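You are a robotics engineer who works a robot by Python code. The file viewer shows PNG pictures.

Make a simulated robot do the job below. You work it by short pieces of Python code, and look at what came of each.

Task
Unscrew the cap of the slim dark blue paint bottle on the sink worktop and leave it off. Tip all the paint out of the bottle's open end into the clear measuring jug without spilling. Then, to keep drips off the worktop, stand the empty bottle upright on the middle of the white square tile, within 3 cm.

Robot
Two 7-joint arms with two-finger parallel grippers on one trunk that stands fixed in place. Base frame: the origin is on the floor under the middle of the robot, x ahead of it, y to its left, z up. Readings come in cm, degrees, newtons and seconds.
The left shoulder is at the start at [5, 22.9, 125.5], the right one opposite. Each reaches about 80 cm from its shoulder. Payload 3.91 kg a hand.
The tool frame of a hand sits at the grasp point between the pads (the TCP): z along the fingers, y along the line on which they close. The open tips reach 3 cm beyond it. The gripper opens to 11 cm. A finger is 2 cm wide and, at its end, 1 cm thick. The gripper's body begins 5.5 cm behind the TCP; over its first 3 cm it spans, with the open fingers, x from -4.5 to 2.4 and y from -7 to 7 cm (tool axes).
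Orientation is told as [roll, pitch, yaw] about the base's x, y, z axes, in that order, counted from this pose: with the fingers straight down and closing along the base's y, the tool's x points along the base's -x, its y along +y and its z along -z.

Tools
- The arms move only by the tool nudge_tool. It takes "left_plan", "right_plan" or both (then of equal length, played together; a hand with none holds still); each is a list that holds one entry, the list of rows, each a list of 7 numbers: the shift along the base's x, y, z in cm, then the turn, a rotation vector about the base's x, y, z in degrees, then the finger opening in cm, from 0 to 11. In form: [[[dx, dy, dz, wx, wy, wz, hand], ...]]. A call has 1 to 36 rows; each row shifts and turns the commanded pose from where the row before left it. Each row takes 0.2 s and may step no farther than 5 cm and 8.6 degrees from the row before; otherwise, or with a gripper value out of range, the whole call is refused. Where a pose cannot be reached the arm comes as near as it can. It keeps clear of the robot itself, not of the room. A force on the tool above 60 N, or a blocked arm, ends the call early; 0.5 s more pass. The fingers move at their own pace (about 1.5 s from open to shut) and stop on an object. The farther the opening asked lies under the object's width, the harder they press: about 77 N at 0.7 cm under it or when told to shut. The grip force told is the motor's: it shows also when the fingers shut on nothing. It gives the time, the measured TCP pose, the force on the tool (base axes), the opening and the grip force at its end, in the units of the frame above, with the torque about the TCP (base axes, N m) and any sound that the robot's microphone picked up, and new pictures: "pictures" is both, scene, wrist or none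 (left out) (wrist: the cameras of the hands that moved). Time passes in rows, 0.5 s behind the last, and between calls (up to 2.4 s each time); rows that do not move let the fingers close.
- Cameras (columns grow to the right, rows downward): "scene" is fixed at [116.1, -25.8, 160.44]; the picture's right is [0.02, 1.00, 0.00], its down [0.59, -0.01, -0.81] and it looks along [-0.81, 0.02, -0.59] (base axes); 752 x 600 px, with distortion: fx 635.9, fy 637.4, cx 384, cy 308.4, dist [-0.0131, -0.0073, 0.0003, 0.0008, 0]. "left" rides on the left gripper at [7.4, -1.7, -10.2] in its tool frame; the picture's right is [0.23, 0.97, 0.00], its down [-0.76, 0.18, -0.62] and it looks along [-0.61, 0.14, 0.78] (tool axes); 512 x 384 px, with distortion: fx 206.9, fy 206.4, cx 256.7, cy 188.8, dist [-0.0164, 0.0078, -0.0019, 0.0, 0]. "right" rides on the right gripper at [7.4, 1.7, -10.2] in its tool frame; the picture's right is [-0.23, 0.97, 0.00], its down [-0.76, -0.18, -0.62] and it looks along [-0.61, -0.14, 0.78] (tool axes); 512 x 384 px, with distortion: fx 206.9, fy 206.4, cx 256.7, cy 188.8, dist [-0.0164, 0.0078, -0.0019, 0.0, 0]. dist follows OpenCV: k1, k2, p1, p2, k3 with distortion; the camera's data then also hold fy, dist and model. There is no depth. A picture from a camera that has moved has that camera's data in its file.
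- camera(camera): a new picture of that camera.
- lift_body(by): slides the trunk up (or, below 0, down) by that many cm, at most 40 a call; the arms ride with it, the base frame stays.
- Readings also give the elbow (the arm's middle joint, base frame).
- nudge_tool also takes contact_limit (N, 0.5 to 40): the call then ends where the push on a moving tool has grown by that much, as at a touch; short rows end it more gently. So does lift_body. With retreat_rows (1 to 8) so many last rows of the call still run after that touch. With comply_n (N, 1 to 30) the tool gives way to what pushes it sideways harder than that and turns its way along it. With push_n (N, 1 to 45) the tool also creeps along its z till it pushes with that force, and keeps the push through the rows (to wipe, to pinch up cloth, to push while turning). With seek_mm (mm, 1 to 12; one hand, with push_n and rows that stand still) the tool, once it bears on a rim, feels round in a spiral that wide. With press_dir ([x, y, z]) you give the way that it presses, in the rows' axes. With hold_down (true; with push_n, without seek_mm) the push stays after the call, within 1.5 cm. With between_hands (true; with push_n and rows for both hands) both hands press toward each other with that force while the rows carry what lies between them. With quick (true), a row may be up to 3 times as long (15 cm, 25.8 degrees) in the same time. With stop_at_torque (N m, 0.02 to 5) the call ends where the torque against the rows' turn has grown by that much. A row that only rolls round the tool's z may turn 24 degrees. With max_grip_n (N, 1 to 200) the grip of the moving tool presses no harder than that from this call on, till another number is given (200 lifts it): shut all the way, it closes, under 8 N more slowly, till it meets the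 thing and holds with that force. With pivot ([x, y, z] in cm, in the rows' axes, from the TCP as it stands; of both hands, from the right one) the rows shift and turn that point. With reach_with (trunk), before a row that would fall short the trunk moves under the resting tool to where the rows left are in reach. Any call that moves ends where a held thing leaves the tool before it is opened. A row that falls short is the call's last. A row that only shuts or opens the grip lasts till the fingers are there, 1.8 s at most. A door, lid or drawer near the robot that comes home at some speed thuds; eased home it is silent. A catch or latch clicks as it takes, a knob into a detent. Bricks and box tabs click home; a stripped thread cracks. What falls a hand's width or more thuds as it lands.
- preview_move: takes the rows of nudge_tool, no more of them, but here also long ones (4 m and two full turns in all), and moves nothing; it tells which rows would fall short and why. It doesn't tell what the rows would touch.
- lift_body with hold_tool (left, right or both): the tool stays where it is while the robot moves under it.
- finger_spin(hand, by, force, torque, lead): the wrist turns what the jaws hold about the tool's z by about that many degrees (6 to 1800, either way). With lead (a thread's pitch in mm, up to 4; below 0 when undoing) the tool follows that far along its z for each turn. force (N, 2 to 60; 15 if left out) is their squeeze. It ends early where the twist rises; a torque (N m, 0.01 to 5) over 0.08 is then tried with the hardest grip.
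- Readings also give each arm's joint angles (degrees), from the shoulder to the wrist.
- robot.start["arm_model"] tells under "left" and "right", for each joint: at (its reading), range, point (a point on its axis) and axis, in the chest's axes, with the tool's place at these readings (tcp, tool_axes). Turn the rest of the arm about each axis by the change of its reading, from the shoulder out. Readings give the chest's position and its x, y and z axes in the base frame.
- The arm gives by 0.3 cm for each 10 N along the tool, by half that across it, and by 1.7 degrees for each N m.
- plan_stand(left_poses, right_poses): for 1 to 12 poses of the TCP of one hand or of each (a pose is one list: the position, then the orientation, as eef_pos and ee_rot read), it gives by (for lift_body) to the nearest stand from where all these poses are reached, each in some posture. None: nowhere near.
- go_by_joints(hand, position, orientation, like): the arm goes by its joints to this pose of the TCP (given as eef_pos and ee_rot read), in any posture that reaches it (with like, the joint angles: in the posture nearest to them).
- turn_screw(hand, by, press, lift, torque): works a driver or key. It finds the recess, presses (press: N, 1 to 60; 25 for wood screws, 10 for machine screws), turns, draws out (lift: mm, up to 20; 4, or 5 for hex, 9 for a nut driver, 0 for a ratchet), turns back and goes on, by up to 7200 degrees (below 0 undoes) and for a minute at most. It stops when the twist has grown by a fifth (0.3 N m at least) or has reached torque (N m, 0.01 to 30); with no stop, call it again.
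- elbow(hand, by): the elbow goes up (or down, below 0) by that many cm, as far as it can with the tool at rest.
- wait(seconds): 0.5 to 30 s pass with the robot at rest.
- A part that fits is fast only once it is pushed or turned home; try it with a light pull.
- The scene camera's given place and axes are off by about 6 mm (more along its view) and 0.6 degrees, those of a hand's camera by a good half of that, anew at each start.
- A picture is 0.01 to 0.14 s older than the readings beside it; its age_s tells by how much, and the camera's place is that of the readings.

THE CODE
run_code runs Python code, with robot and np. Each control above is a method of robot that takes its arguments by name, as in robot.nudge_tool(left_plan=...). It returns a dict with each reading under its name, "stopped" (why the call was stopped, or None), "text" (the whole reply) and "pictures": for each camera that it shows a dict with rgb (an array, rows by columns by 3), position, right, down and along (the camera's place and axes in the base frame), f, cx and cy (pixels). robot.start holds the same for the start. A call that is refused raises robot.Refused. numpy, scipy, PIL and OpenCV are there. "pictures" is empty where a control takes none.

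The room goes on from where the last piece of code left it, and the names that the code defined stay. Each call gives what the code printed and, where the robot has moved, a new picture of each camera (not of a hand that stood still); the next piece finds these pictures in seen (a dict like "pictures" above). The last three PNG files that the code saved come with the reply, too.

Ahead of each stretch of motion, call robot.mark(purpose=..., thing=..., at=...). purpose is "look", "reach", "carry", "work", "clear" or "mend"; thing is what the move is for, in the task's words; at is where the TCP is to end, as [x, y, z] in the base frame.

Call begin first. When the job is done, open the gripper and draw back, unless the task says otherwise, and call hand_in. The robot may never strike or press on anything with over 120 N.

Request:
begin()

```text
The code runs in /workdir/runs/start0.
t: 0.0
left_eef_pos: [34.59, -6.82, 137.32]
left_ee_rot: [0.0, 0.0, 0.0]
left_contact_force: [-0.2, -0.3, 0.2]
left_wrist_torque: [0.0, 0.03, 0.0]
left_gripper_width: 11.0
left_gripper_force: 0.1
left_joint angles: [130.2, -0.5, -81.3, 70.8, -52.8, 108.3, -99.2]
left_elbow: [28.21, 20.76, 145.87]
right_eef_pos: [27.19, -31.65, 132.93]
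right_ee_rot: [0.0, 0.1, -0.1]
right_contact_force: [0.7, 0.3, 0.2]
right_wrist_torque: [0.0, 0.01, 0.0]
right_gripper_width: 10.99
right_gripper_force: 0.0
right_joint angles: [9.9, 123.2, 27.6, 116.4, -42.0, 103.8, -141.8]
right_elbow: [3.5, -48.39, 143.22]
trunk travel left (down, up): [-47.5, 2.8]
chest position: [-0.0, -0.0, 125.53]
chest axes: [[1.0, 0.0, 0.0], [0.0, 1.0, 0.0], [0.0, 0.0, 1.0]]
at 0 s; pictures: scene, right, left
```

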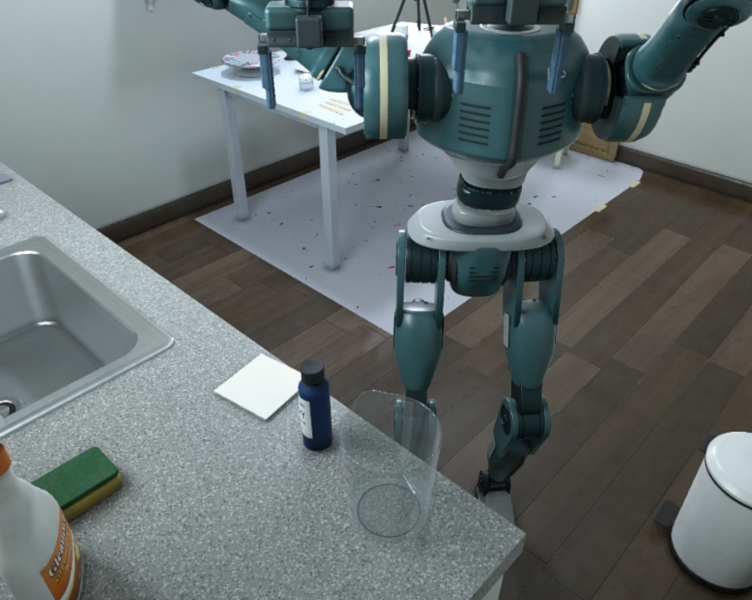

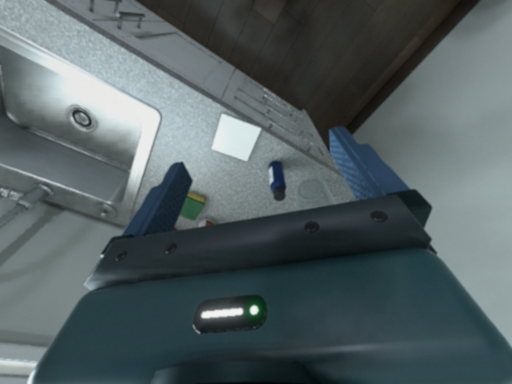

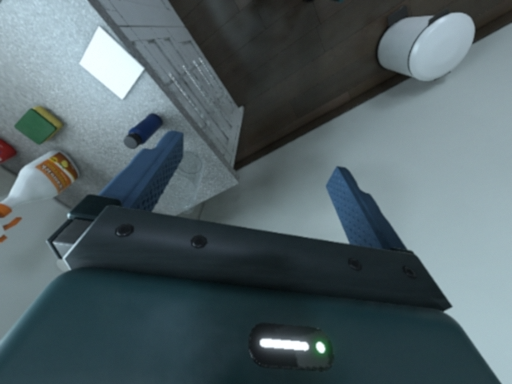

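```python
import cv2, json
from PIL import Image
S=robot.start
print(S.keys())
print(S['text'])
print(S['arm_model'])
for k,p in S['pictures'].items():
    print(k,{a:(b if a!='rgb' else b.shape) for a,b in p.items()})
P0=S['pictures']
def crop(p,x0,y0,x1,y1,s,name):
    im=p['rgb'] if isinstance(p,dict) else p
    im=cv2.resize(im[y0:y1,x0:x1],None,fx=s,fy=s,interpolation=cv2.INTER_CUBIC)
    Image.fromarray(im).save(name)
crop(P0['scene'],200,330,480,560,4,'a.png')
crop(P0['right'],190,90,360,230,6,'b.png')
crop(P0['left'],60,10,260,230,5,'c.png')
```

```text
dict_keys(['stopped', 'text', 't', 'left_eef_pos', 'left_ee_rot', 'left_contact_force', 'left_wrist_torque', 'left_gripper_width', 'left_gripper_force', 'left_joint angles', 'left_elbow', 'right_eef_pos', 'right_ee_rot', 'right_contact_force', 'right_wrist_torque', 'right_gripper_width', 'right_gripper_force', 'right_joint angles', 'right_elbow', 'trunk travel left (down, up)', 'chest position', 'chest axes', 'pictures', 'arm_model'])
t: 0.0
left_eef_pos: [34.59, -6.82, 137.32]
left_ee_rot: [0.0, 0.0, 0.0]
left_contact_force: [-0.2, -0.3, 0.2]
left_wrist_torque: [0.0, 0.03, 0.0]
left_gripper_width: 11.0
left_gripper_force: 0.1
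left_joint angles: [130.2, -0.5, -81.3, 70.8, -52.8, 108.3, -99.2]
left_elbow: [28.21, 20.76, 145.87]
right_eef_pos: [27.19, -31.65, 132.93]
right_ee_rot: [0.0, 0.1, -0.1]
right_contact_force: [0.7, 0.3, 0.2]
right_wrist_torque: [0.0, 0.01, 0.0]
right_gripper_width: 10.99
right_gripper_force: 0.0
right_joint angles: [9.9, 123.2, 27.6, 116.4, -42.0, 103.8, -141.8]
right_elbow: [3.5, -48.39, 143.22]
trunk travel left (down, up): [-47.5, 2.8]
chest position: [-0.0, -0.0, 125.53]
chest axes: [[1.0, 0.0, 0.0], [0.0, 1.0, 0.0], [0.0, 0.0, 1.0]]
{'left': {'at': [130.15, -0.52, -81.34, 70.83, -52.85, 108.31, -99.22], 'range': [[-66.0, 170.0], [-23.0, 147.0], [-147.0, 147.0], [2.0, 144.0], [-164.0, 164.0], [-115.0, 115.0], [-172.0, 172.0]], 'point': [[5.0, 16.46, 0.0], [5.0, 22.9, 0.0], [12.11, 22.82, 6.0], [28.49, 20.64, 20.21], [31.47, 12.28, 24.38], [34.58, -6.83, 30.8], [34.58, -6.83, 25.3]], 'axis': [[0.0, -1.0, 0.0], [-0.6448, 0.0, 0.7643], [-0.7643, 0.009, -0.6448], [0.6364, -0.1505, -0.7565], [-0.1529, 0.9367, -0.3149], [0.9869, 0.1611, 0.0], [-0.0001, 0.0008, 1.0]], 'slides': [False, False, False, False, False, False, False], 'tcp': [34.59, -6.84, 11.8], 'tool_axes': [[-1.0, -0.0008, -0.0001], [-0.0008, 1.0, -0.0008], [0.0001, -0.0008, -1.0]]}, 'right': {'at': [9.94, 123.24, 27.64, 116.36, -42.0, 103.83, -141.83], 'range': [[-66.0, 170.0], [-23.0, 147.0], [-147.0, 147.0], [2.0, 144.0], [-164.0, 164.0], [-115.0, 115.0], [-172.0, 172.0]], 'point': [[5.0, -16.46, 0.0], [5.0, -22.9, 0.0], [4.12, -30.68, 5.02], [3.68, -48.32, 17.81], [11.56, -43.84, 21.55], [27.14, -31.61, 26.45], [27.14, -31.61, 20.95]], 'axis': [[0.0, -1.0, 0.0], [-0.985, 0.0, -0.1727], [-0.0947, -0.8363, 0.54], [-0.5849, 0.4856, 0.6497], [0.7638, 0.5992, 0.2398], [-0.6172, 0.7868, 0.0], [0.0006, 0.0005, -1.0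]], 'slides': [False, False, False, False, False, False, False], 'tcp': [27.15, -31.61, 7.45], 'tool_axes': [[-1.0, 0.001, -0.0006], [0.001, 1.0, 0.0005], [0.0006, 0.0005, -1.0]]}}
scene {'position': array([116.1 , -25.8 , 160.44]), 'right': array([0.0239, 0.9997, 0.    ]), 'down': array([ 0.5909, -0.0141, -0.8066]), 'along': array([-0.8064,  0.0193, -0.5911]), 'f': 635.9, 'cx': 384.0, 'cy': 308.4, 'fy': 637.4, 'dist': array([-0.0131, -0.0073,  0.0003,  0.0008,  0.    ]), 'model': 'radial', 'age_s': 0.077, 'rgb': (600, 752, 3)}
right {'position': array([ 19.7 , -29.97, 143.1 ]), 'right': array([ 2.292e-01,  9.734e-01, -1.000e-04]), 'down': array([ 0.7614, -0.1793,  0.623 ]), 'along': array([ 0.6064, -0.1429, -0.7822]), 'f': 206.9, 'cx': 256.7, 'cy': 188.8, 'fy': 206.4, 'dist': array([-0.0164,  0.0078, -0.0019,  0.    ,  0.    ]), 'model': 'radial', 'age_s': 0.044, 'rgb': (384, 512, 3)}
left {'position': array([ 27.13,  -8.58, 147.44]), 'right': array([-2.274e-01,  9.738e-01,  3.000e-04]), 'down': array([0.7611, 0.1775, 0.6238]), 'along': array([ 0.6075,  0.1421, -0.7816]), 'f': 206.9, 'cx': 256.7, 'cy': 188.8, 'fy': 206.4, 'dist': array([-0.0164,  0.0078, -0.0019,  0.    ,  0.    ]), 'model': 'radial', 'age_s': 0.039, 'rgb': (384, 512, 3)}
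at 0 s; pictures: a.png, b.png, c.png
```

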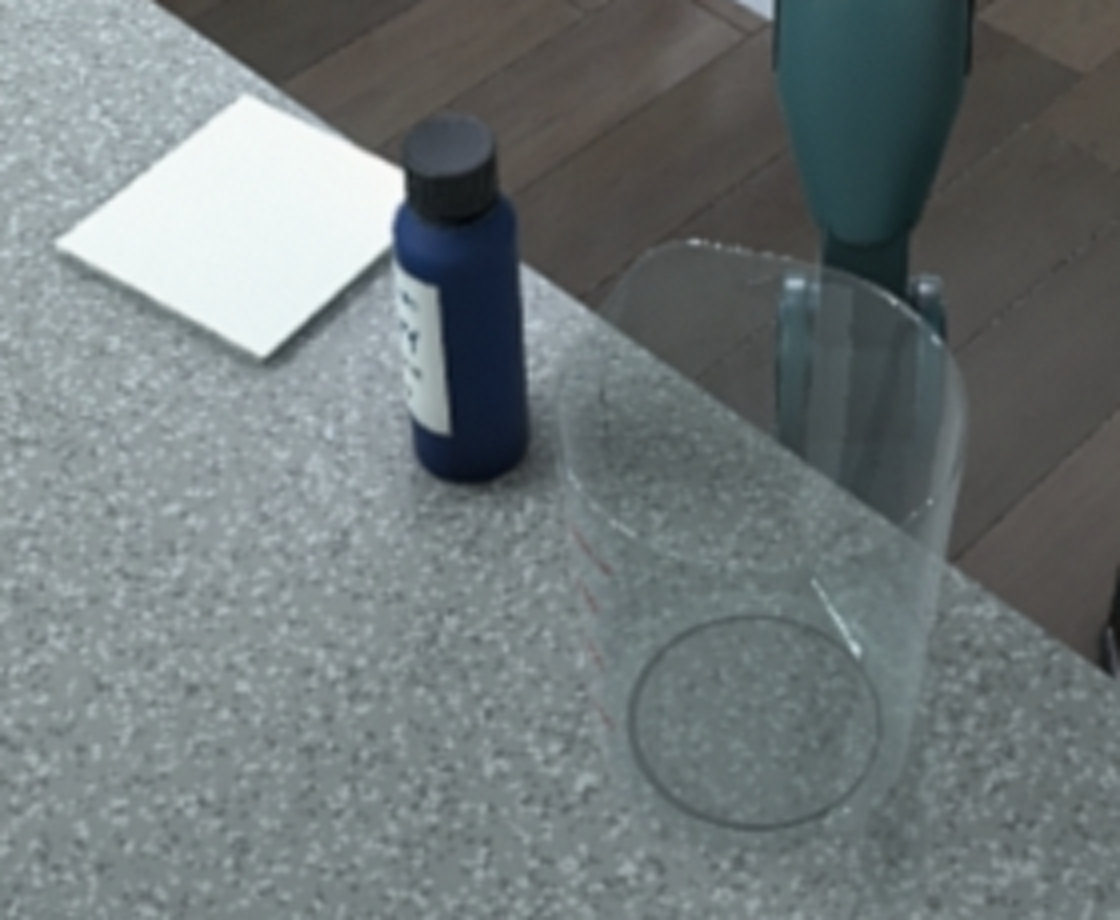

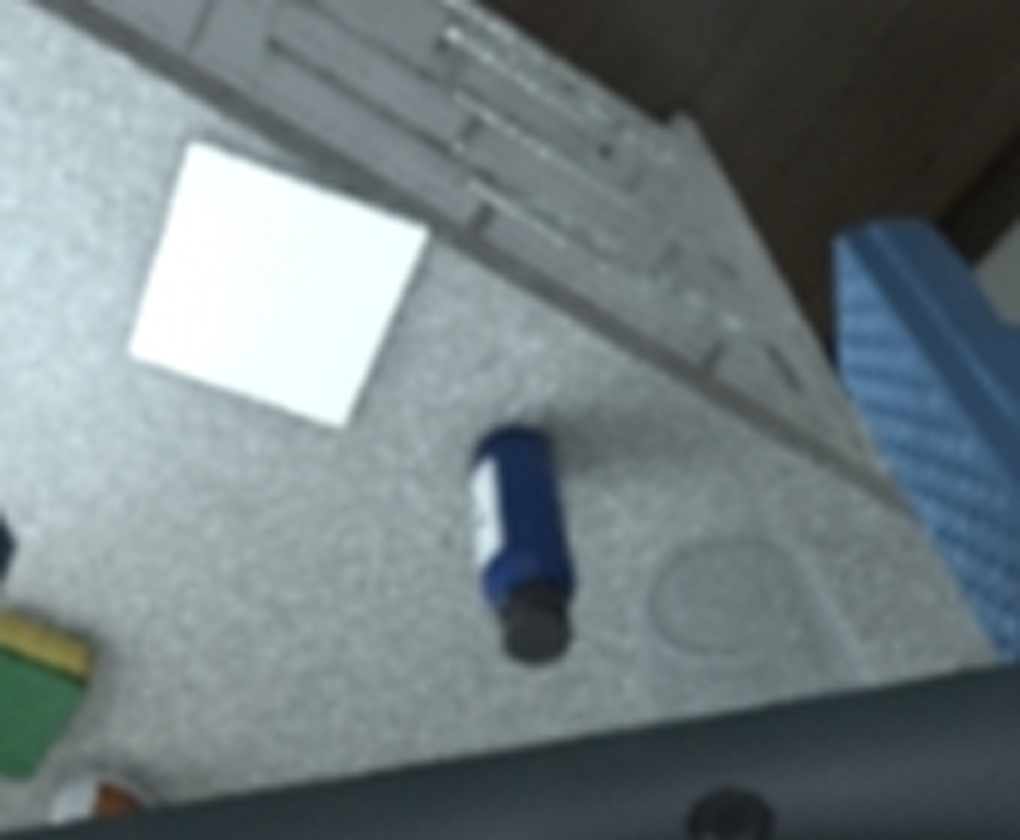

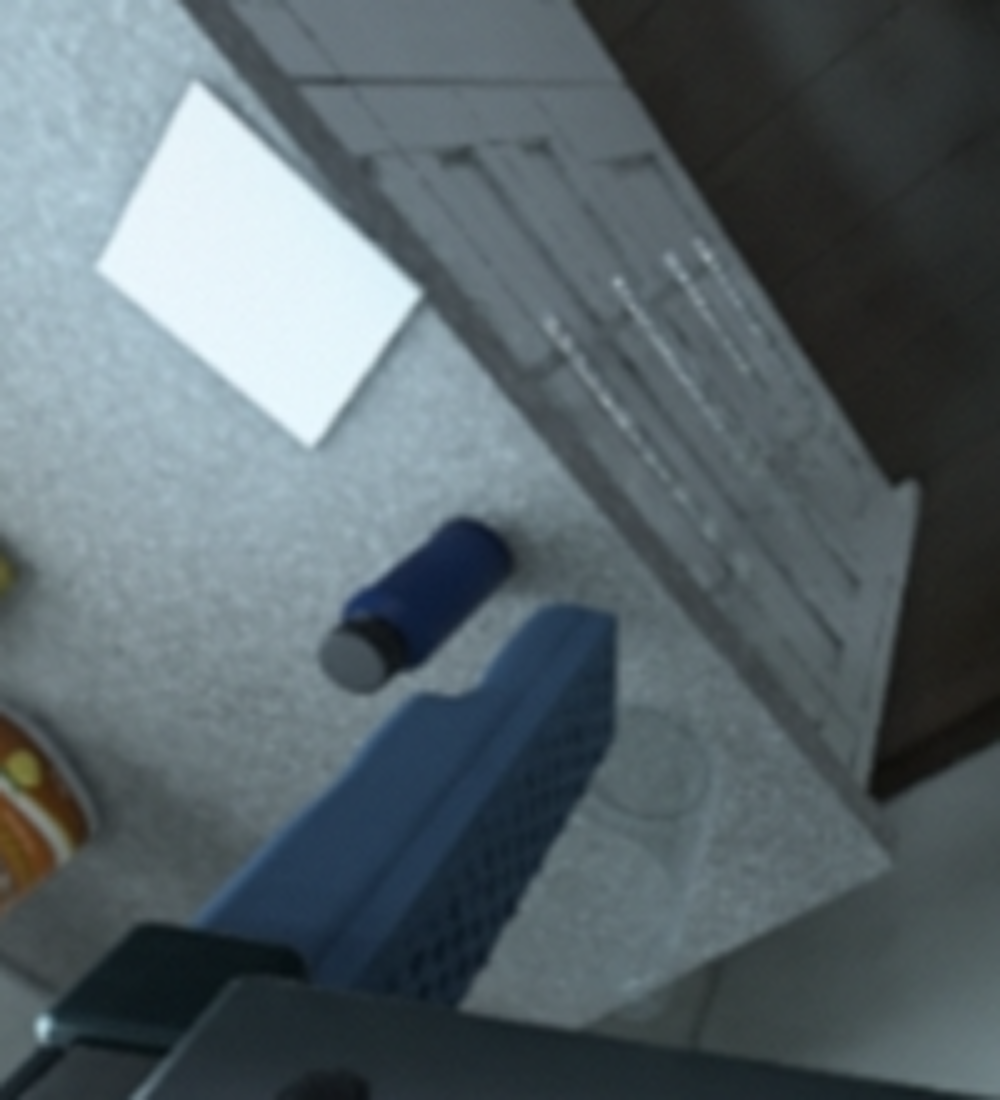

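```python
from scipy.spatial.transform import Rotation as Rot
from scipy.optimize import least_squares
def Kof(p): return np.array([[p['f'],0,p['cx']],[0,p.get('fy',p['f']),p['cy']],[0,0,1.]])
def ray(p,u,v):
    x=cv2.undistortPoints(np.array([[[u,v]]],float),Kof(p),np.array(p['dist'],float))[0,0]
    d=x[0]*np.array(p['right'])+x[1]*np.array(p['down'])+np.array(p['along'])
    return np.array(p['position'],float),d/np.linalg.norm(d)
def proj(p,X):
    X=np.atleast_2d(np.array(X,float))-p['position']
    c=np.c_[X@p['right'],X@p['down'],X@p['along']]
    return cv2.projectPoints(c,np.zeros(3),np.zeros(3),Kof(p),np.array(p['dist'],float))[0][:,0]
def tri(obs):
    A=np.zeros((3,3));b=np.zeros(3)
    for p,uv in obs:
        o,d=ray(p,*uv);M=np.eye(3)-np.outer(d,d);A+=M;b+=M@o
    X=np.linalg.solve(A,b)
    return X,[np.round(proj(p,X)[0]-uv,1) for p,uv in obs]
def onz(p,uv,z):
    o,d=ray(p,*uv);return o+d*(z-o[2])/d[2]
def uc(x,y,x0,y0,s): return np.array([x0+(x+.5)/s-.5,y0+(y+.5)/s-.5])
sc=lambda x,y:(P0['scene'],uc(x,y,200,330,4))
rc=lambda x,y:(P0['right'],uc(x,y,190,90,6))
lc=lambda x,y:(P0['left'],uc(x,y,60,10,5))
np.set_printoptions(precision=2,suppress=True,linewidth=150)
pts={'t_near':[sc(247,95),rc(190,142),lc(196,80)],
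't_left':[sc(55,245),rc(130,354),lc(96,267)],
't_far':[sc(262,360),rc(342,428),lc(313,448)],
't_r':[rc(430,232),lc(423,292)],
'cap':[sc(450,147),rc(536,632),lc(354,660)],
'jugb':[sc(755,722),rc(722,596),lc(648,763)],
'corner':[(P0['scene'],np.array([525,535.])),lc(890,862)]}
for k,o in pts.items():
    print(k,*tri(o))
    if len(o)==3: print('    hands',tri(o[1:])[0],' s+r',tri(o[:2])[0],'s+l',tri([o[0],o[2]])[0])
crop(P0['scene'],0,150,376,600,2.5,'a.png')
crop(P0['scene'],320,370,470,570,6,'b.png')
```

```text
t_near [ 34.73 -42.94  91.  ] [array([8.6, 4. ]), array([-1.2,  1. ]), array([-7.4, -3.7])]
    hands [ 35.43 -43.29  88.02]  s+r [ 34.51 -43.41  91.5 ] s+l [ 34.83 -43.11  91.07]
t_left [ 43.47 -49.22  90.84] [array([9.8, 4.5]), array([-1.9,  1.1]), array([-6.1, -2.2])]
    hands [ 44.19 -49.3   88.87]  s+r [ 43.26 -49.61  91.26] s+l [ 43.54 -49.52  90.91]
t_far [ 49.65 -40.44  90.92] [array([9.7, 3.6]), array([-1.3,  1.2]), array([-5. , -2.1])]
    hands [ 50.79 -40.48  88.57]  s+r [ 49.33 -40.92  91.21] s+l [ 49.81 -40.64  91.07]
t_r [ 41.68 -33.88  88.6 ] [array([-0. ,  0.2]), array([ 0.1, -0.2])]
cap [ 53.26 -32.53 104.54] [array([9.3, 3.4]), array([-1.1,  1.9]), array([-4.7, -2.7])]
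    hands [ 54.54 -32.37 102.75]  s+r [ 52.72 -32.97 104.64] s+l [ 53.56 -32.68 104.81]
jugb [ 65.17 -22.8   90.34] [array([9.4, 1.9]), array([-0.2,  1.3]), array([-3.3, -2.3])]
    hands [ 67.61 -22.35  87.23]  s+r [ 64.71 -23.35  90.26] s+l [ 65.42 -22.86  90.71]
corner [69.39 -6.2  90.94] [array([7.3, 0. ]), array([-2.4, -1. ])]
at 0 s; pictures: a.png, b.png
```

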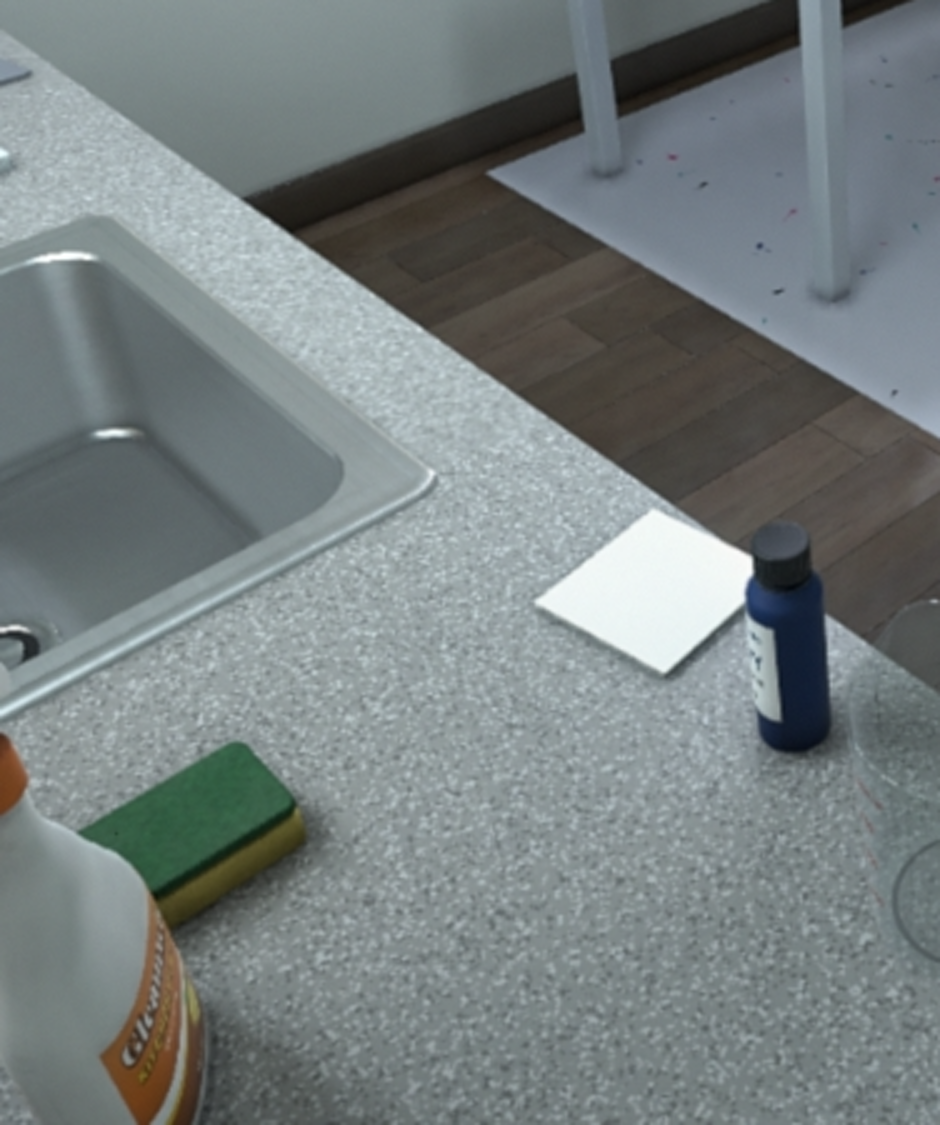

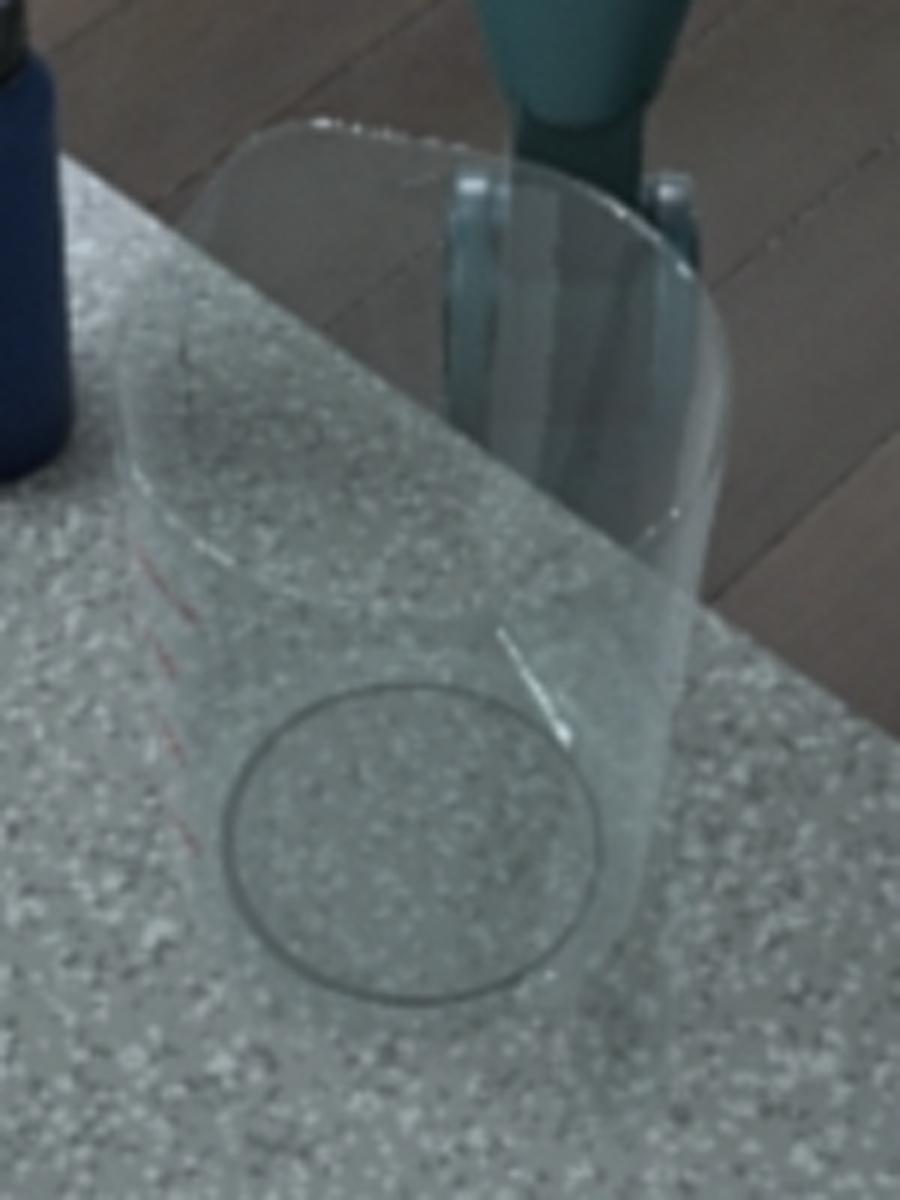

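```python
def overlay(p,X,x0,y0,x1,y1,s,name,lines=False,gain=1.0):
    im=np.clip(p['rgb'][y0:y1,x0:x1].astype(float)*gain,0,255).astype(np.uint8)
    im=cv2.resize(im,None,fx=s,fy=s,interpolation=cv2.INTER_CUBIC)
    if len(X):
      for u,v in proj(p,X):
        cv2.circle(im,(int(round((u-x0+.5)*s-.5)),int(round((v-y0+.5)*s-.5))),2,(255,0,0),-1)
    Image.fromarray(im).save(name)
X=[]
for h in['left','right']:
    t=np.array(S[h+'_eef_pos'])
    for sy in(-1,1):
        for sx in(-1,1):
            for w in (5.5,6.5):
                X.append(t+[sx*1,sy*w,-3])
overlay(P0['scene'],X,240,0,400,130,7,'a.png',gain=1.3)
overlay(P0['scene'],X,430,0,590,130,7,'b.png',gain=1.3)
overlay(P0['right'],X,100,100,420,260,4,'c.png',gain=1.3)
```

```text
at 0 s; pictures: a.png, b.png, c.png
```

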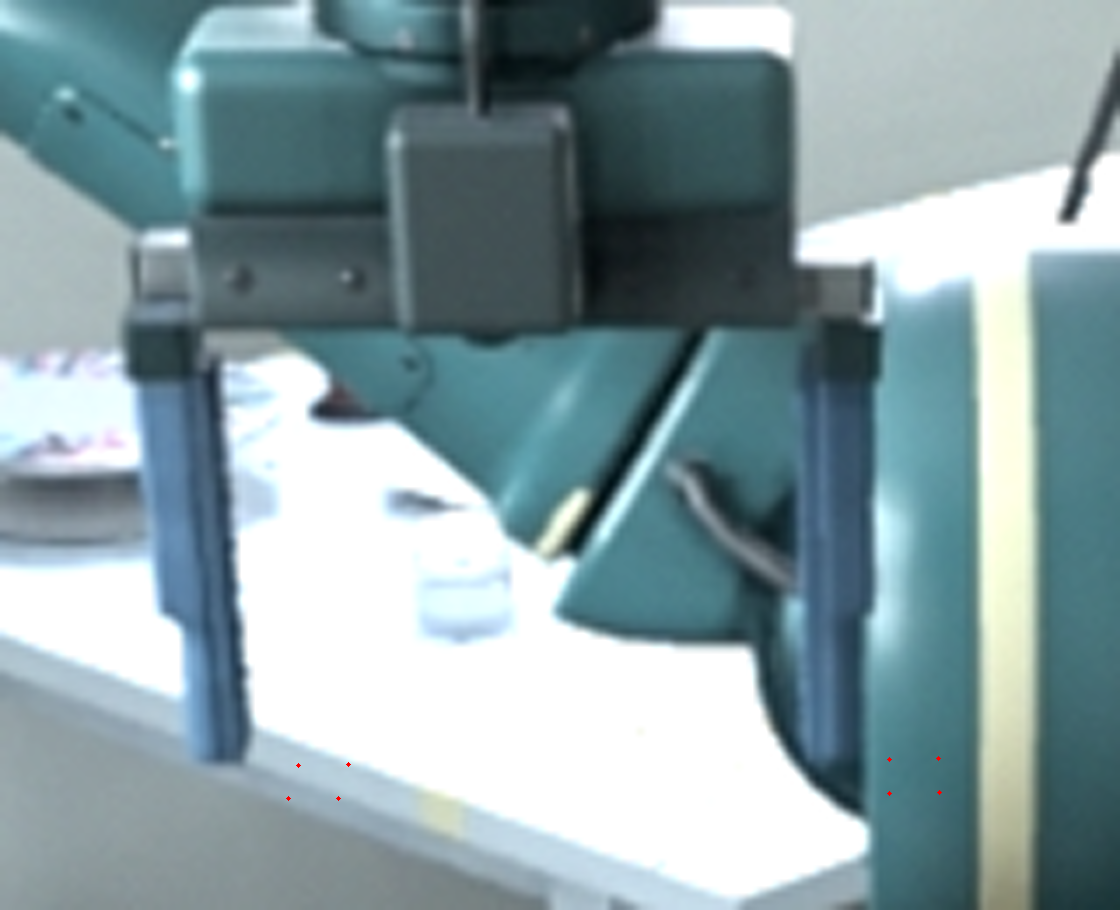

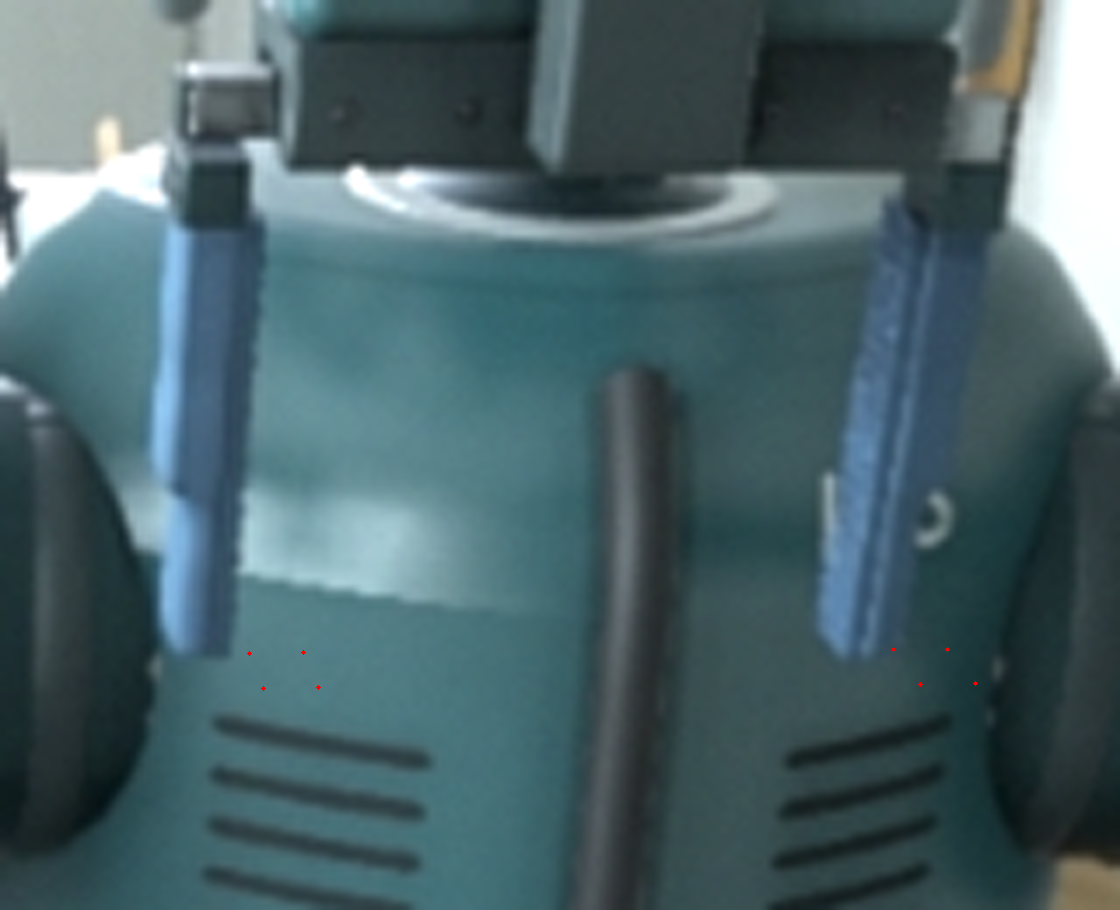

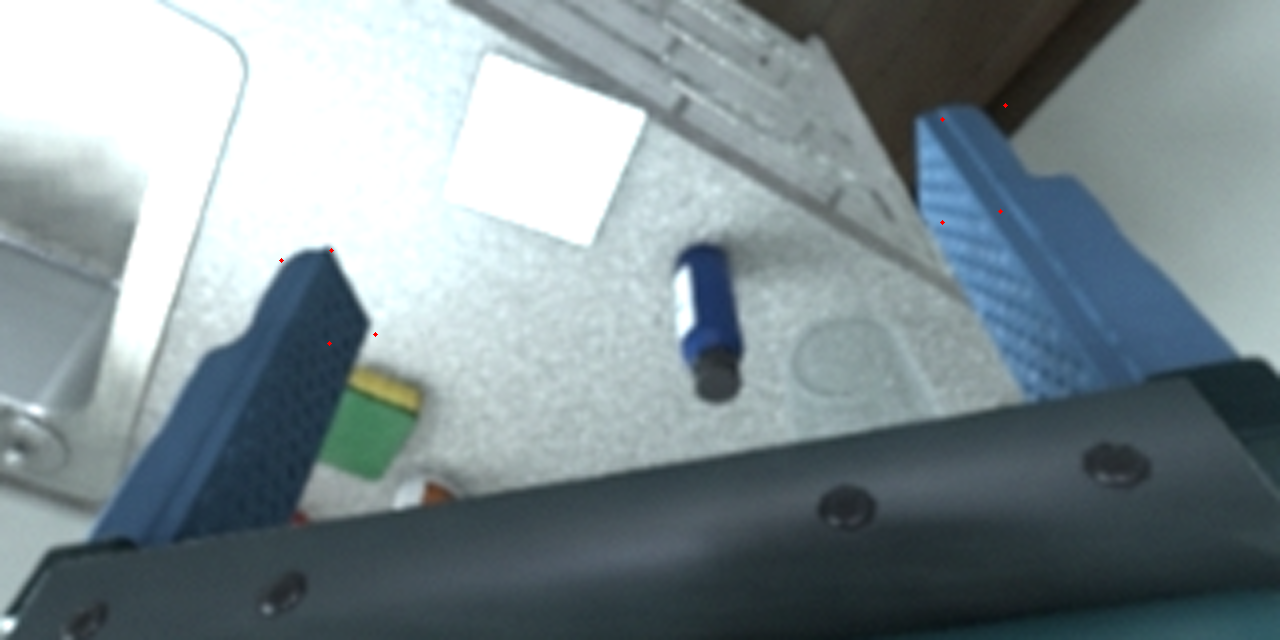

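```python
overlay(P0['left'],[],100,110,420,270,4,'a.png',gain=1.2)
overlay(P0['right'],[],0,0,260,260,4,'b.png',gain=1.0)
overlay(P0['left'],[],0,0,200,260,4,'c.png',gain=1.1)
t=np.array(S['left_eef_pos'])
for sy in(-1,1):
    for sx in(-1,1):
        for w in (5.5,6.5):
            print(sx,sy*w,(proj(P0['left'],t+[sx,sy*w,-3])[0]-[100,110]+.5)*4-.5)
```

```text
-1 -5.5 [318.8   79.04]
-1 -6.5 [256.31  65.81]
1 -5.5 [318.75 182.86]
1 -6.5 [261.4  171.65]
-1 5.5 [932.26 209.25]
-1 6.5 [981.62 219.76]
1 5.5 [887.01 293.62]
1 6.5 [933.18 302.6 ]
at 0 s; pictures: a.png, b.png, c.png
```

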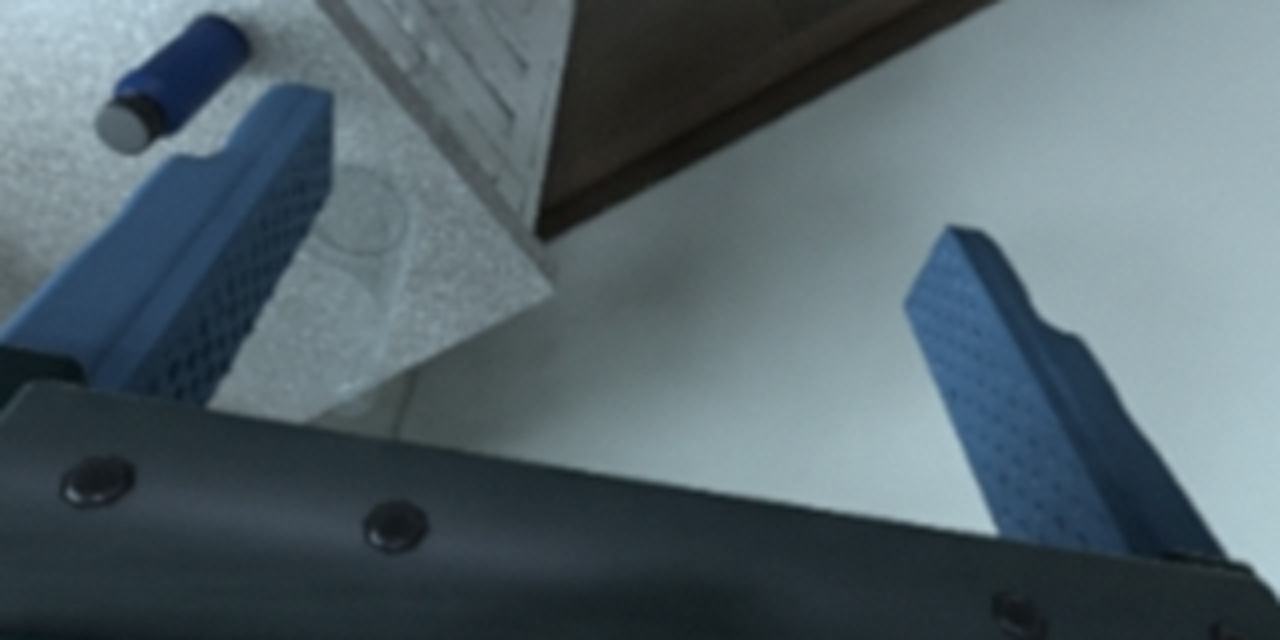

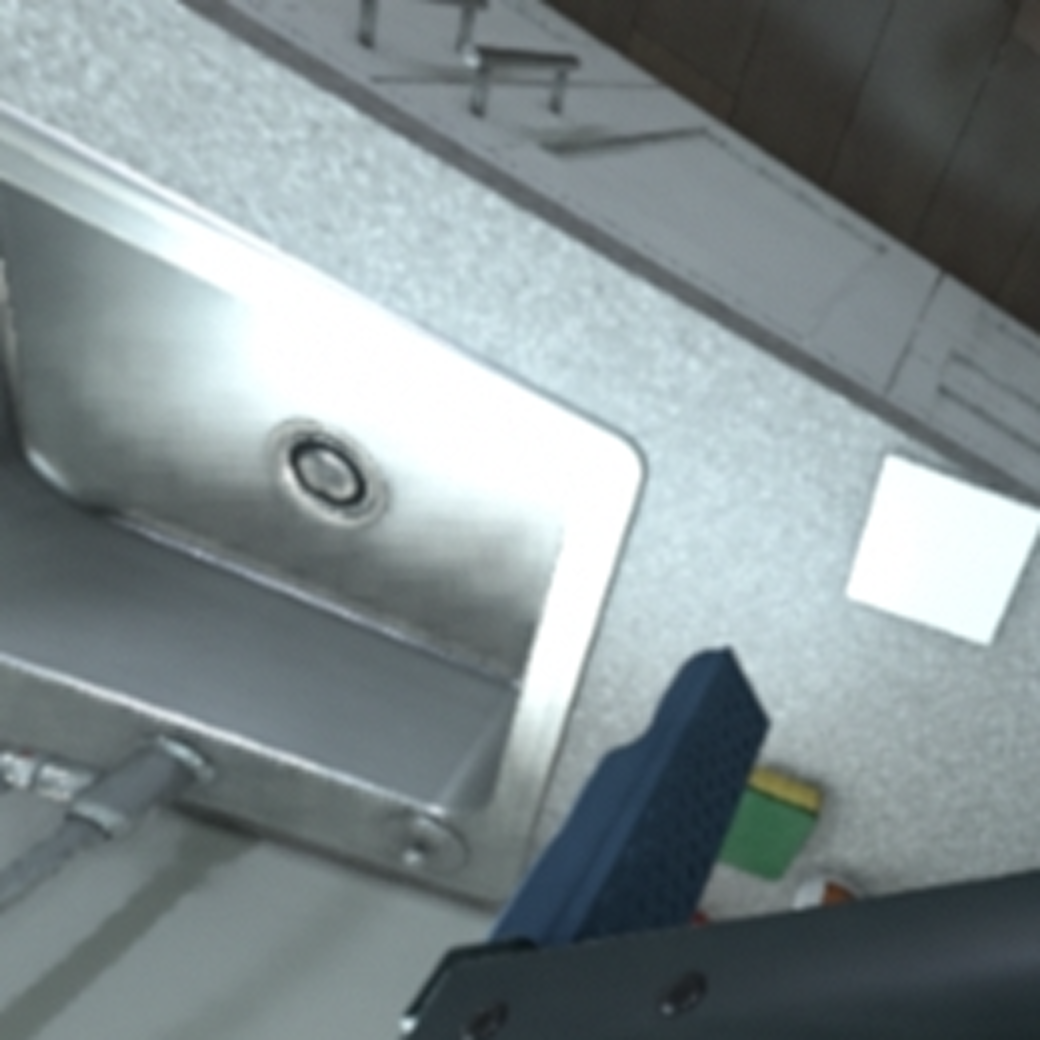

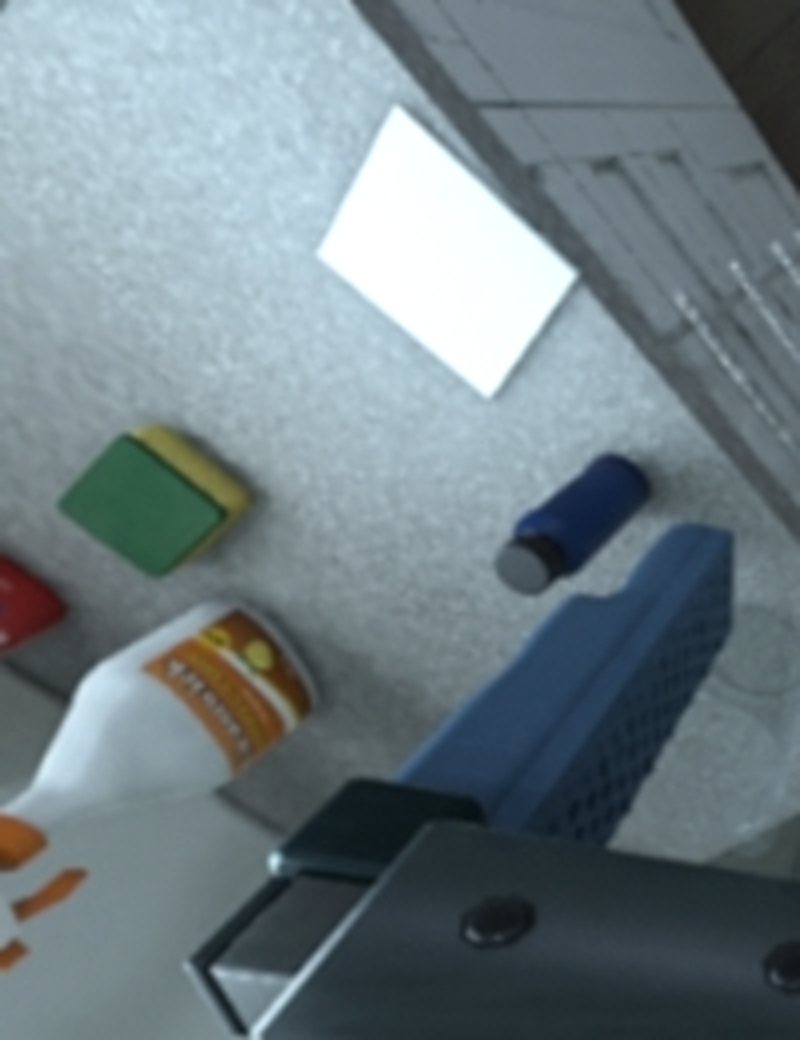

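```python
def adj(p,d):
    # d: 3 shifts, 3 turns (deg) in the camera's own axes
    B=np.array([p['right'],p['down'],p['along']],float).T
    B2=B@Rot.from_rotvec(np.radians(d[3:])).as_matrix()
    q=dict(p);q['position']=np.array(p['position'])+B@d[:3]
    q['right'],q['down'],q['along']=B2.T
    return q
R0=np.diag([-1.,1,-1])
def Rtool(rpy): return Rot.from_euler('xyz',rpy,degrees=True).as_matrix()@R0
def T2B(r,h,x): return np.array(r[h+'_eef_pos'])+np.array(x,float)@Rtool(r[h+'_ee_rot']).T
s2=lambda x,y:('scene',uc(x,y,0,150,2.5))
s1=lambda x,y:('scene',uc(x,y,200,330,4))
r1=lambda x,y:('right',uc(x,y,190,90,6))
r2=lambda x,y:('right',uc(x,y,0,0,4))
l1=lambda x,y:('left',uc(x,y,60,10,5))
l2=lambda x,y:('left',uc(x,y,0,0,4))
PT={'t_near':[s1(247,94),r1(190,141),l1(196,79)],
't_left':[s1(54,245),r1(129,354),l1(95,267)],
't_far':[s1(262,360),r1(342,429),l1(313,449)],
't_r':[r1(431,232),l1(424,292)],
'cap':[s1(450,147),r1(536,632),l1(354,660)],
'jugb':[s1(755,722),r1(722,596),l1(648,763)],
'corner':[('scene',np.array([525,534.5])),l1(890,862)],
'sp':[s2(297,803),r2(819,812),l2(226,514)],
'sp2':[s2(243,740),l2(128,433)],
'drain':[('scene',np.array([0.,408])),r2(326,472)]}
del PT['drain']
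names=list(PT)
X0=np.array([tri([(P0[c],uv) for c,uv in PT[n]])[0] for n in names])
la=lambda x,y:uc(x,y,100,110,4); ra=lambda x,y:uc(x,y,100,100,4)
def unpack(v): return {'scene':v[0:6],'left':v[6:12],'right':v[12:18]},v[18:18+3*len(names)].reshape(-1,3),v[18+3*len(names):]
def res(v):
    D,X,e=unpack(v); C={k:adj(P0[k],D[k]) for k in D}; r=[]
    r+=list(D['scene']/[.4,.4,.8,.45,.45,.45])
    for k in('left','right'): r+=list(D[k]/[.25,.25,.35,.3,.3,.3])
    for n,x in zip(names,X):
        for c,uv in PT[n]: r+=list((proj(C[c],x)[0]-uv)/(1.0 if n in('sp','sp2','jugb') else .5))
    tw,tz,ty,sy1,sy2,sx,sz=e
    r+=[(tw-.9)/.1,(tz-3)/.08,(ty-5.5)/.05,(sx-2.)/.5]
    # tips in the scene
    for h,sy,uv in[('right',-1,uc(217,762,240,0,7)),('right',1,uc(832,765,240,0,7)),('left',-1,uc(200,657,430,0,7)),('left',1,uc(868,658,430,0,7))]:
        r+=list((proj(C['scene'],T2B(S,h,[-tw,sy*(ty+.5),tz]))[0]-uv)/1.)
    for h,x,sy,uv in[('left',1,-1,la(333,94)),('left',-1,-1,la(332,186)),('left',1,1,la(949,225)),('left',-1,1,la(904,304)),('right',1,-1,ra(331,248)),('right',-1,-1,ra(370,322)),('right',1,1,ra(917,118))]:
        r+=list((proj(C[h],T2B(S,h,[x*tw,sy*ty,tz]))[0]-uv)/.7)
    for h,y,uv in[('left',-sy2,la(98,481)),('left',-sy1,la(396,526)),('left',sy1,la(1017,613)),('right',sy2,ra(1116,465)),('right',sy1,ra(846,507)),('right',-sy1,ra(283,593)),('right',-sy2,ra(85,621))]:
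        r+=list((proj(C[h],T2B(S,h,[sx,y,sz]))[0]-uv)/.7)
    z=X[:4,2]; r+=list((z-z.mean())/.03)
    r.append((X[names.index('corner'),2]-z.mean()+.5)/.3)
    L=[np.linalg.norm(X[i]-X[(i+1)%4]) for i in range(4)]; r+=list((L-np.mean(L))/.05)
    return np.array(r)
v0=np.r_[np.zeros(18),X0.ravel(),[.9,3,5.5,2.5,4.5,2.,-6.5]]
sol=least_squares(res,v0,loss='soft_l1')
D,X,e=unpack(sol.x);print(D,e);print(sol.cost)
for n,x in zip(names,X):print(n,x)
print(res(sol.x))
cov=np.linalg.inv(sol.jac.T@sol.jac);print(np.sqrt(np.diag(cov)))
print([np.linalg.norm(X[i]-X[(i+1)%4]) for i in range(4)],X[:4].mean(0))
```

```text
{'scene': array([ 0.22,  0.15,  0.56, -0.17,  0.98, -0.06]), 'left': array([-0.18, -0.11, -0.06,  0.26, -0.32, -0.23]), 'right': array([ 0.24,  0.12, -0.67, -0.34, -0.06,  0.26])} [ 0.92  3.01  5.56  2.52  4.6   2.3  -6.3 ]
13.752763871369176
t_near [ 34.68 -42.21  91.23]
t_left [ 43.37 -48.58  91.22]
t_far [ 49.65 -39.84  91.22]
t_r [ 40.95 -33.46  91.22]
cap [ 53.33 -32.03 104.73]
jugb [ 65.34 -22.39  90.56]
corner [69.5  -5.56 90.66]
sp [ 60.67 -57.4   93.65]
sp2 [ 56.29 -61.61  93.66]
[ 0.55  0.37  0.69 -0.39  2.17 -0.13 -0.7  -0.46 -0.17  0.87 -1.06 -0.78  0.98  0.5  -1.91 -1.13 -0.2   0.87 -0.42  0.74  1.32 -0.28 -0.36 -0.62
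  0.14 -0.18 -0.51 -0.23 -0.27  0.28  0.5  -0.06  0.14 -0.38 -0.08 -0.01 -0.18  0.21 -0.11  0.93 -0.1   0.    0.09  0.74  0.29 -0.6  -0.03  0.02
  0.23  0.01 -0.12 -0.09 -0.4  -0.01  2.3   0.61  0.28  0.15 -0.57  0.84 -0.02 -0.33  0.11  0.09 -0.18  0.02  0.24  0.11  1.2   0.6   0.12 -0.04
 -0.21 -0.71  0.55  0.   -0.05 -0.07  0.21 -0.17  0.14  0.77 -0.74 -0.15  0.09 -0.86 -0.55 -0.24 -0.08 -0.04  0.27  0.5   0.01 -0.12  0.04 -0.23
 -0.03  0.57 -0.27 -0.11  0.3  -0.07  0.4  -0.23 -0.29  0.35  0.14 -0.1   0.03 -0.06 -0.2   0.02 -0.19  0.35 -0.18]
[0.37 0.35 0.4  0.23 0.23 0.15 0.05 0.08 0.15 0.26 0.16 0.15 0.05 0.09 0.16 0.29 0.16 0.16 0.21 0.15 0.29 0.21 0.18 0.29 0.21 0.15 0.29 0.21 0.13
 0.29 0.2  0.11 0.21 0.29 0.17 0.37 0.28 0.21 0.34 0.29 0.26 0.37 0.29 0.28 0.38 0.03 0.08 0.05 0.05 0.09 0.1  0.12]
[np.float64(10.772197123195916), np.float64(10.761774984687108), np.float64(10.788683591766128), np.float64(10.762123164562874)] [ 42.16 -41.02  91.22]
at 0 s; pictures: none, as the robot has not moved
```

```python
CAL={k:D[k].copy() for k in D}
C0={k:adj(P0[k],CAL[k]) for k in CAL}
def circ(c,r,z,n=36):
    a=np.linspace(0,2*np.pi,n,endpoint=False);return np.c_[c[0]+r*np.cos(a),c[1]+r*np.sin(a),np.full(n,z)]
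B=np.array([53.33,-32.03]);J=np.array([65.34,-22.39]);ZT=90.6
Xb=np.r_[circ(B,1.55,104.73),circ(B,1.55,102.7),circ(B,2.1,101.0),circ(B,2.1,ZT+.3)]
overlay(C0['scene'],Xb,280,350,350,460,9,'a.png',gain=1.5)
# jug rim
rim=[(122,400),(135,480),(200,545),(330,600),(450,610),(560,590),(680,515),(730,390),(690,270),(620,210),(530,165)]
for z in (102,103,104,105,106,107):
    Q=np.array([onz(C0['scene'],uc(x,y,320,370,6),z) for x,y in rim])
    f=least_squares(lambda c:np.hypot(Q[:,0]-c[0],Q[:,1]-c[1])-c[2],[65,-22,5])
    print(z,f.x,f.cost,'spout',onz(C0['scene'],uc(280,125,320,370,6),z))
print(onz(C0['scene'],uc(225,845,320,370,6),90.7),onz(C0['scene'],uc(602,845,320,370,6),90.7))
for nm,uv in [('edge1',(0,165)),('edge2',(525,534.5)),('edge3',(478,599))]: print(nm,onz(C0['scene'],uv,ZT))
print('spray base',onz(C0['left'],uc(260,670,0,0,4),ZT))
```

```text
102 [ 62.25 -22.25   6.26] 0.03574081482808031 spout [ 55.14 -25.01 102.  ]
103 [ 63.17 -22.31   6.15] 0.03451884710343941 spout [ 56.18 -25.02 103.  ]
104 [ 64.1  -22.36   6.05] 0.03331813365209046 spout [ 57.23 -25.03 104.  ]
105 [ 65.02 -22.42   5.94] 0.03213867447403606 spout [ 58.27 -25.04 105.  ]
106 [ 65.94 -22.48   5.83] 0.03098046956927158 spout [ 59.32 -25.05 106.  ]
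107 [ 66.86 -22.53   5.72] 0.02984351893779696 spout [ 60.36 -25.06 107.  ]
[ 65.37 -26.41  90.7 ] [ 65.6  -18.34  90.7 ]
edge1 [ -44.03 -120.2    90.6 ]
edge2 [69.46 -5.51 90.6 ]
edge3 [ 77.62 -12.68  90.6 ]
spray base [ 76.82 -62.33  90.6 ]
at 0 s; pictures: a.png
```

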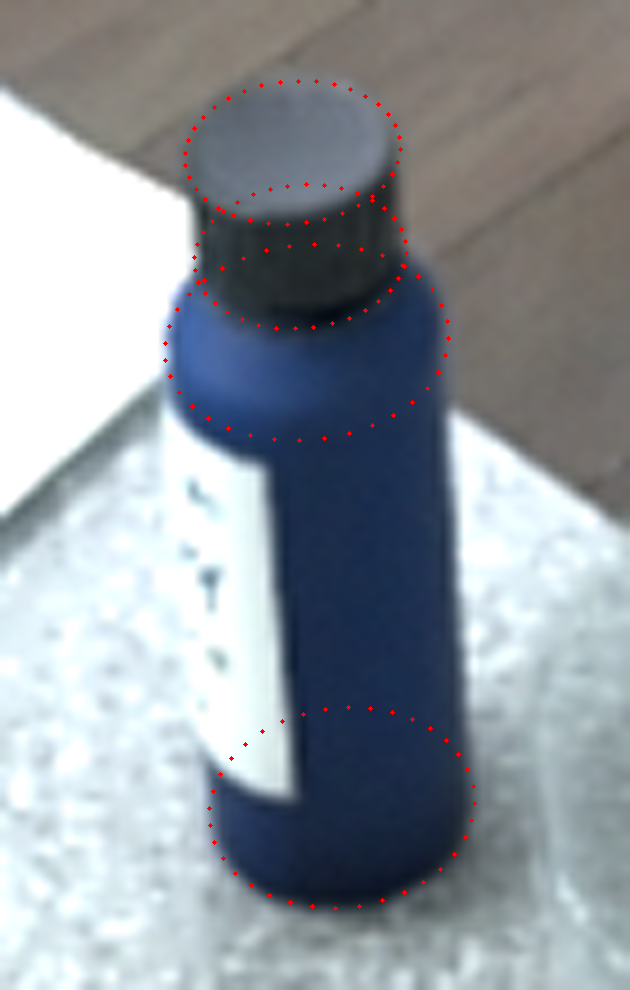

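```python
AM=S['arm_model']
def fk(h,q,cz=125.53,full=False):
    m=AM[h];R=np.eye(3);t=np.zeros(3);pts=[]
    for i in range(7):
        a=np.array(m['axis'][i]);a=a/np.linalg.norm(a);p=np.array(m['point'][i])
        pts.append(R@p+t+[0,0,cz])
        Ri=Rot.from_rotvec(a*np.radians(q[i]-m['at'][i])).as_matrix()
        t=R@(p-Ri@p)+t;R=R@Ri
    P=R@np.array(m['tcp'])+t+[0,0,cz];Rt=R@np.array(m['tool_axes']).T
    return (P,Rt,np.array(pts)) if full else (P,Rt)
def ik(h,P,R,q0,cz,w=.003):
    lo,hi=np.array(AM[h]['range']).T
    def f(q):
        p,r=fk(h,q,cz)
        return np.r_[p-P,np.degrees(Rot.from_matrix(r@R.T).as_rotvec())*.3,w*(q-q0)]
    s=least_squares(f,np.clip(q0,lo+1.01,hi-1.01),bounds=(lo+1,hi-1))
    return s.x,np.linalg.norm(s.fun[:6])
def side(psi,pit,up=1):
    psi,pit=np.radians([psi,pit])
    z=np.array([np.cos(psi)*np.cos(pit),np.sin(psi)*np.cos(pit),-np.sin(pit)])
    x=np.array([0,0,1.])*up;x=x-z*(x@z);x/=np.linalg.norm(x)
    return np.c_[x,np.cross(z,x),z]
def rpy(R): return Rot.from_matrix(R@R0.T).as_euler('xyz',degrees=True)
def interp(P0_,R0_,P1,R1,n):
    rv=Rot.from_matrix(R1@R0_.T).as_rotvec()
    return [(P0_+(P1-P0_)*s,Rot.from_rotvec(rv*s).as_matrix()@R0_) for s in np.linspace(0,1,n+1)[1:]]
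qL=np.array(S['left_joint angles']);qR=np.array(S['right_joint angles'])
rng=np.random.default_rng(0)
for up in(1,-1):
  for cz in (112,):
    R=side(-50,10,up);P=np.r_[B,96.8]
    lo,hi=np.array(AM['left']['range']).T
    for k in range(6):
        q,e=ik('left',P,R,rng.uniform(lo,hi)*.6+.2*(lo+hi),cz)
        if e<.1:print(up,cz,q,round(e,2),fk('left',q,cz,True)[2][3])
for pit in (0,10,20):
    print(pit,robot.plan_stand(left_poses=[list(np.r_[B,96.8])+list(rpy(side(-50,pit))),list([42.2,-41,97.4])+list(rpy(side(-58,pit)))],right_poses=[[53.3,-32,106,0,0,0],[52,-48,93.6,0,0,0]]))
```

```text
1 112 [  86.79  -22.   -112.46   56.     -5.96  -27.58  -67.36] 0.01 [ 32.97   9.57 109.66]
1 112 [  56.94  -22.    -67.58   56.     -1.    -25.58 -133.94] 0.01 [28.93  9.57 97.34]
1 112 [ 77.22 -19.57 -98.01  55.98  -5.13 -26.66 -88.17] 0.01 [ 32.78  10.65 105.41]
1 112 [  59.14  -21.23  -70.98   56.     -1.6   -25.63 -128.65] 0.01 [29.56  9.91 98.09]
-1 112 [ 56.75 -22.   -67.28  56.08  -0.67 -25.56  45.34] 0.04 [28.89  9.57 97.26]
-1 112 [ 56.88 -22.   -67.51  56.02  -0.93 -25.57  45.89] 0.01 [28.92  9.57 97.31]
solution.py:74: UserWarning: Gimbal lock detected. Setting third angle to zero since it is not possible to uniquely determine all angles.
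0 {'stopped': None, 'text': 'by: None', 'by': None, 'pictures': {}}
10 {'stopped': None, 'text': 'by: None', 'by': None, 'pictures': {}}
20 {'stopped': None, 'text': 'by: None', 'by': None, 'pictures': {}}
at 0 s; pictures: scene
```

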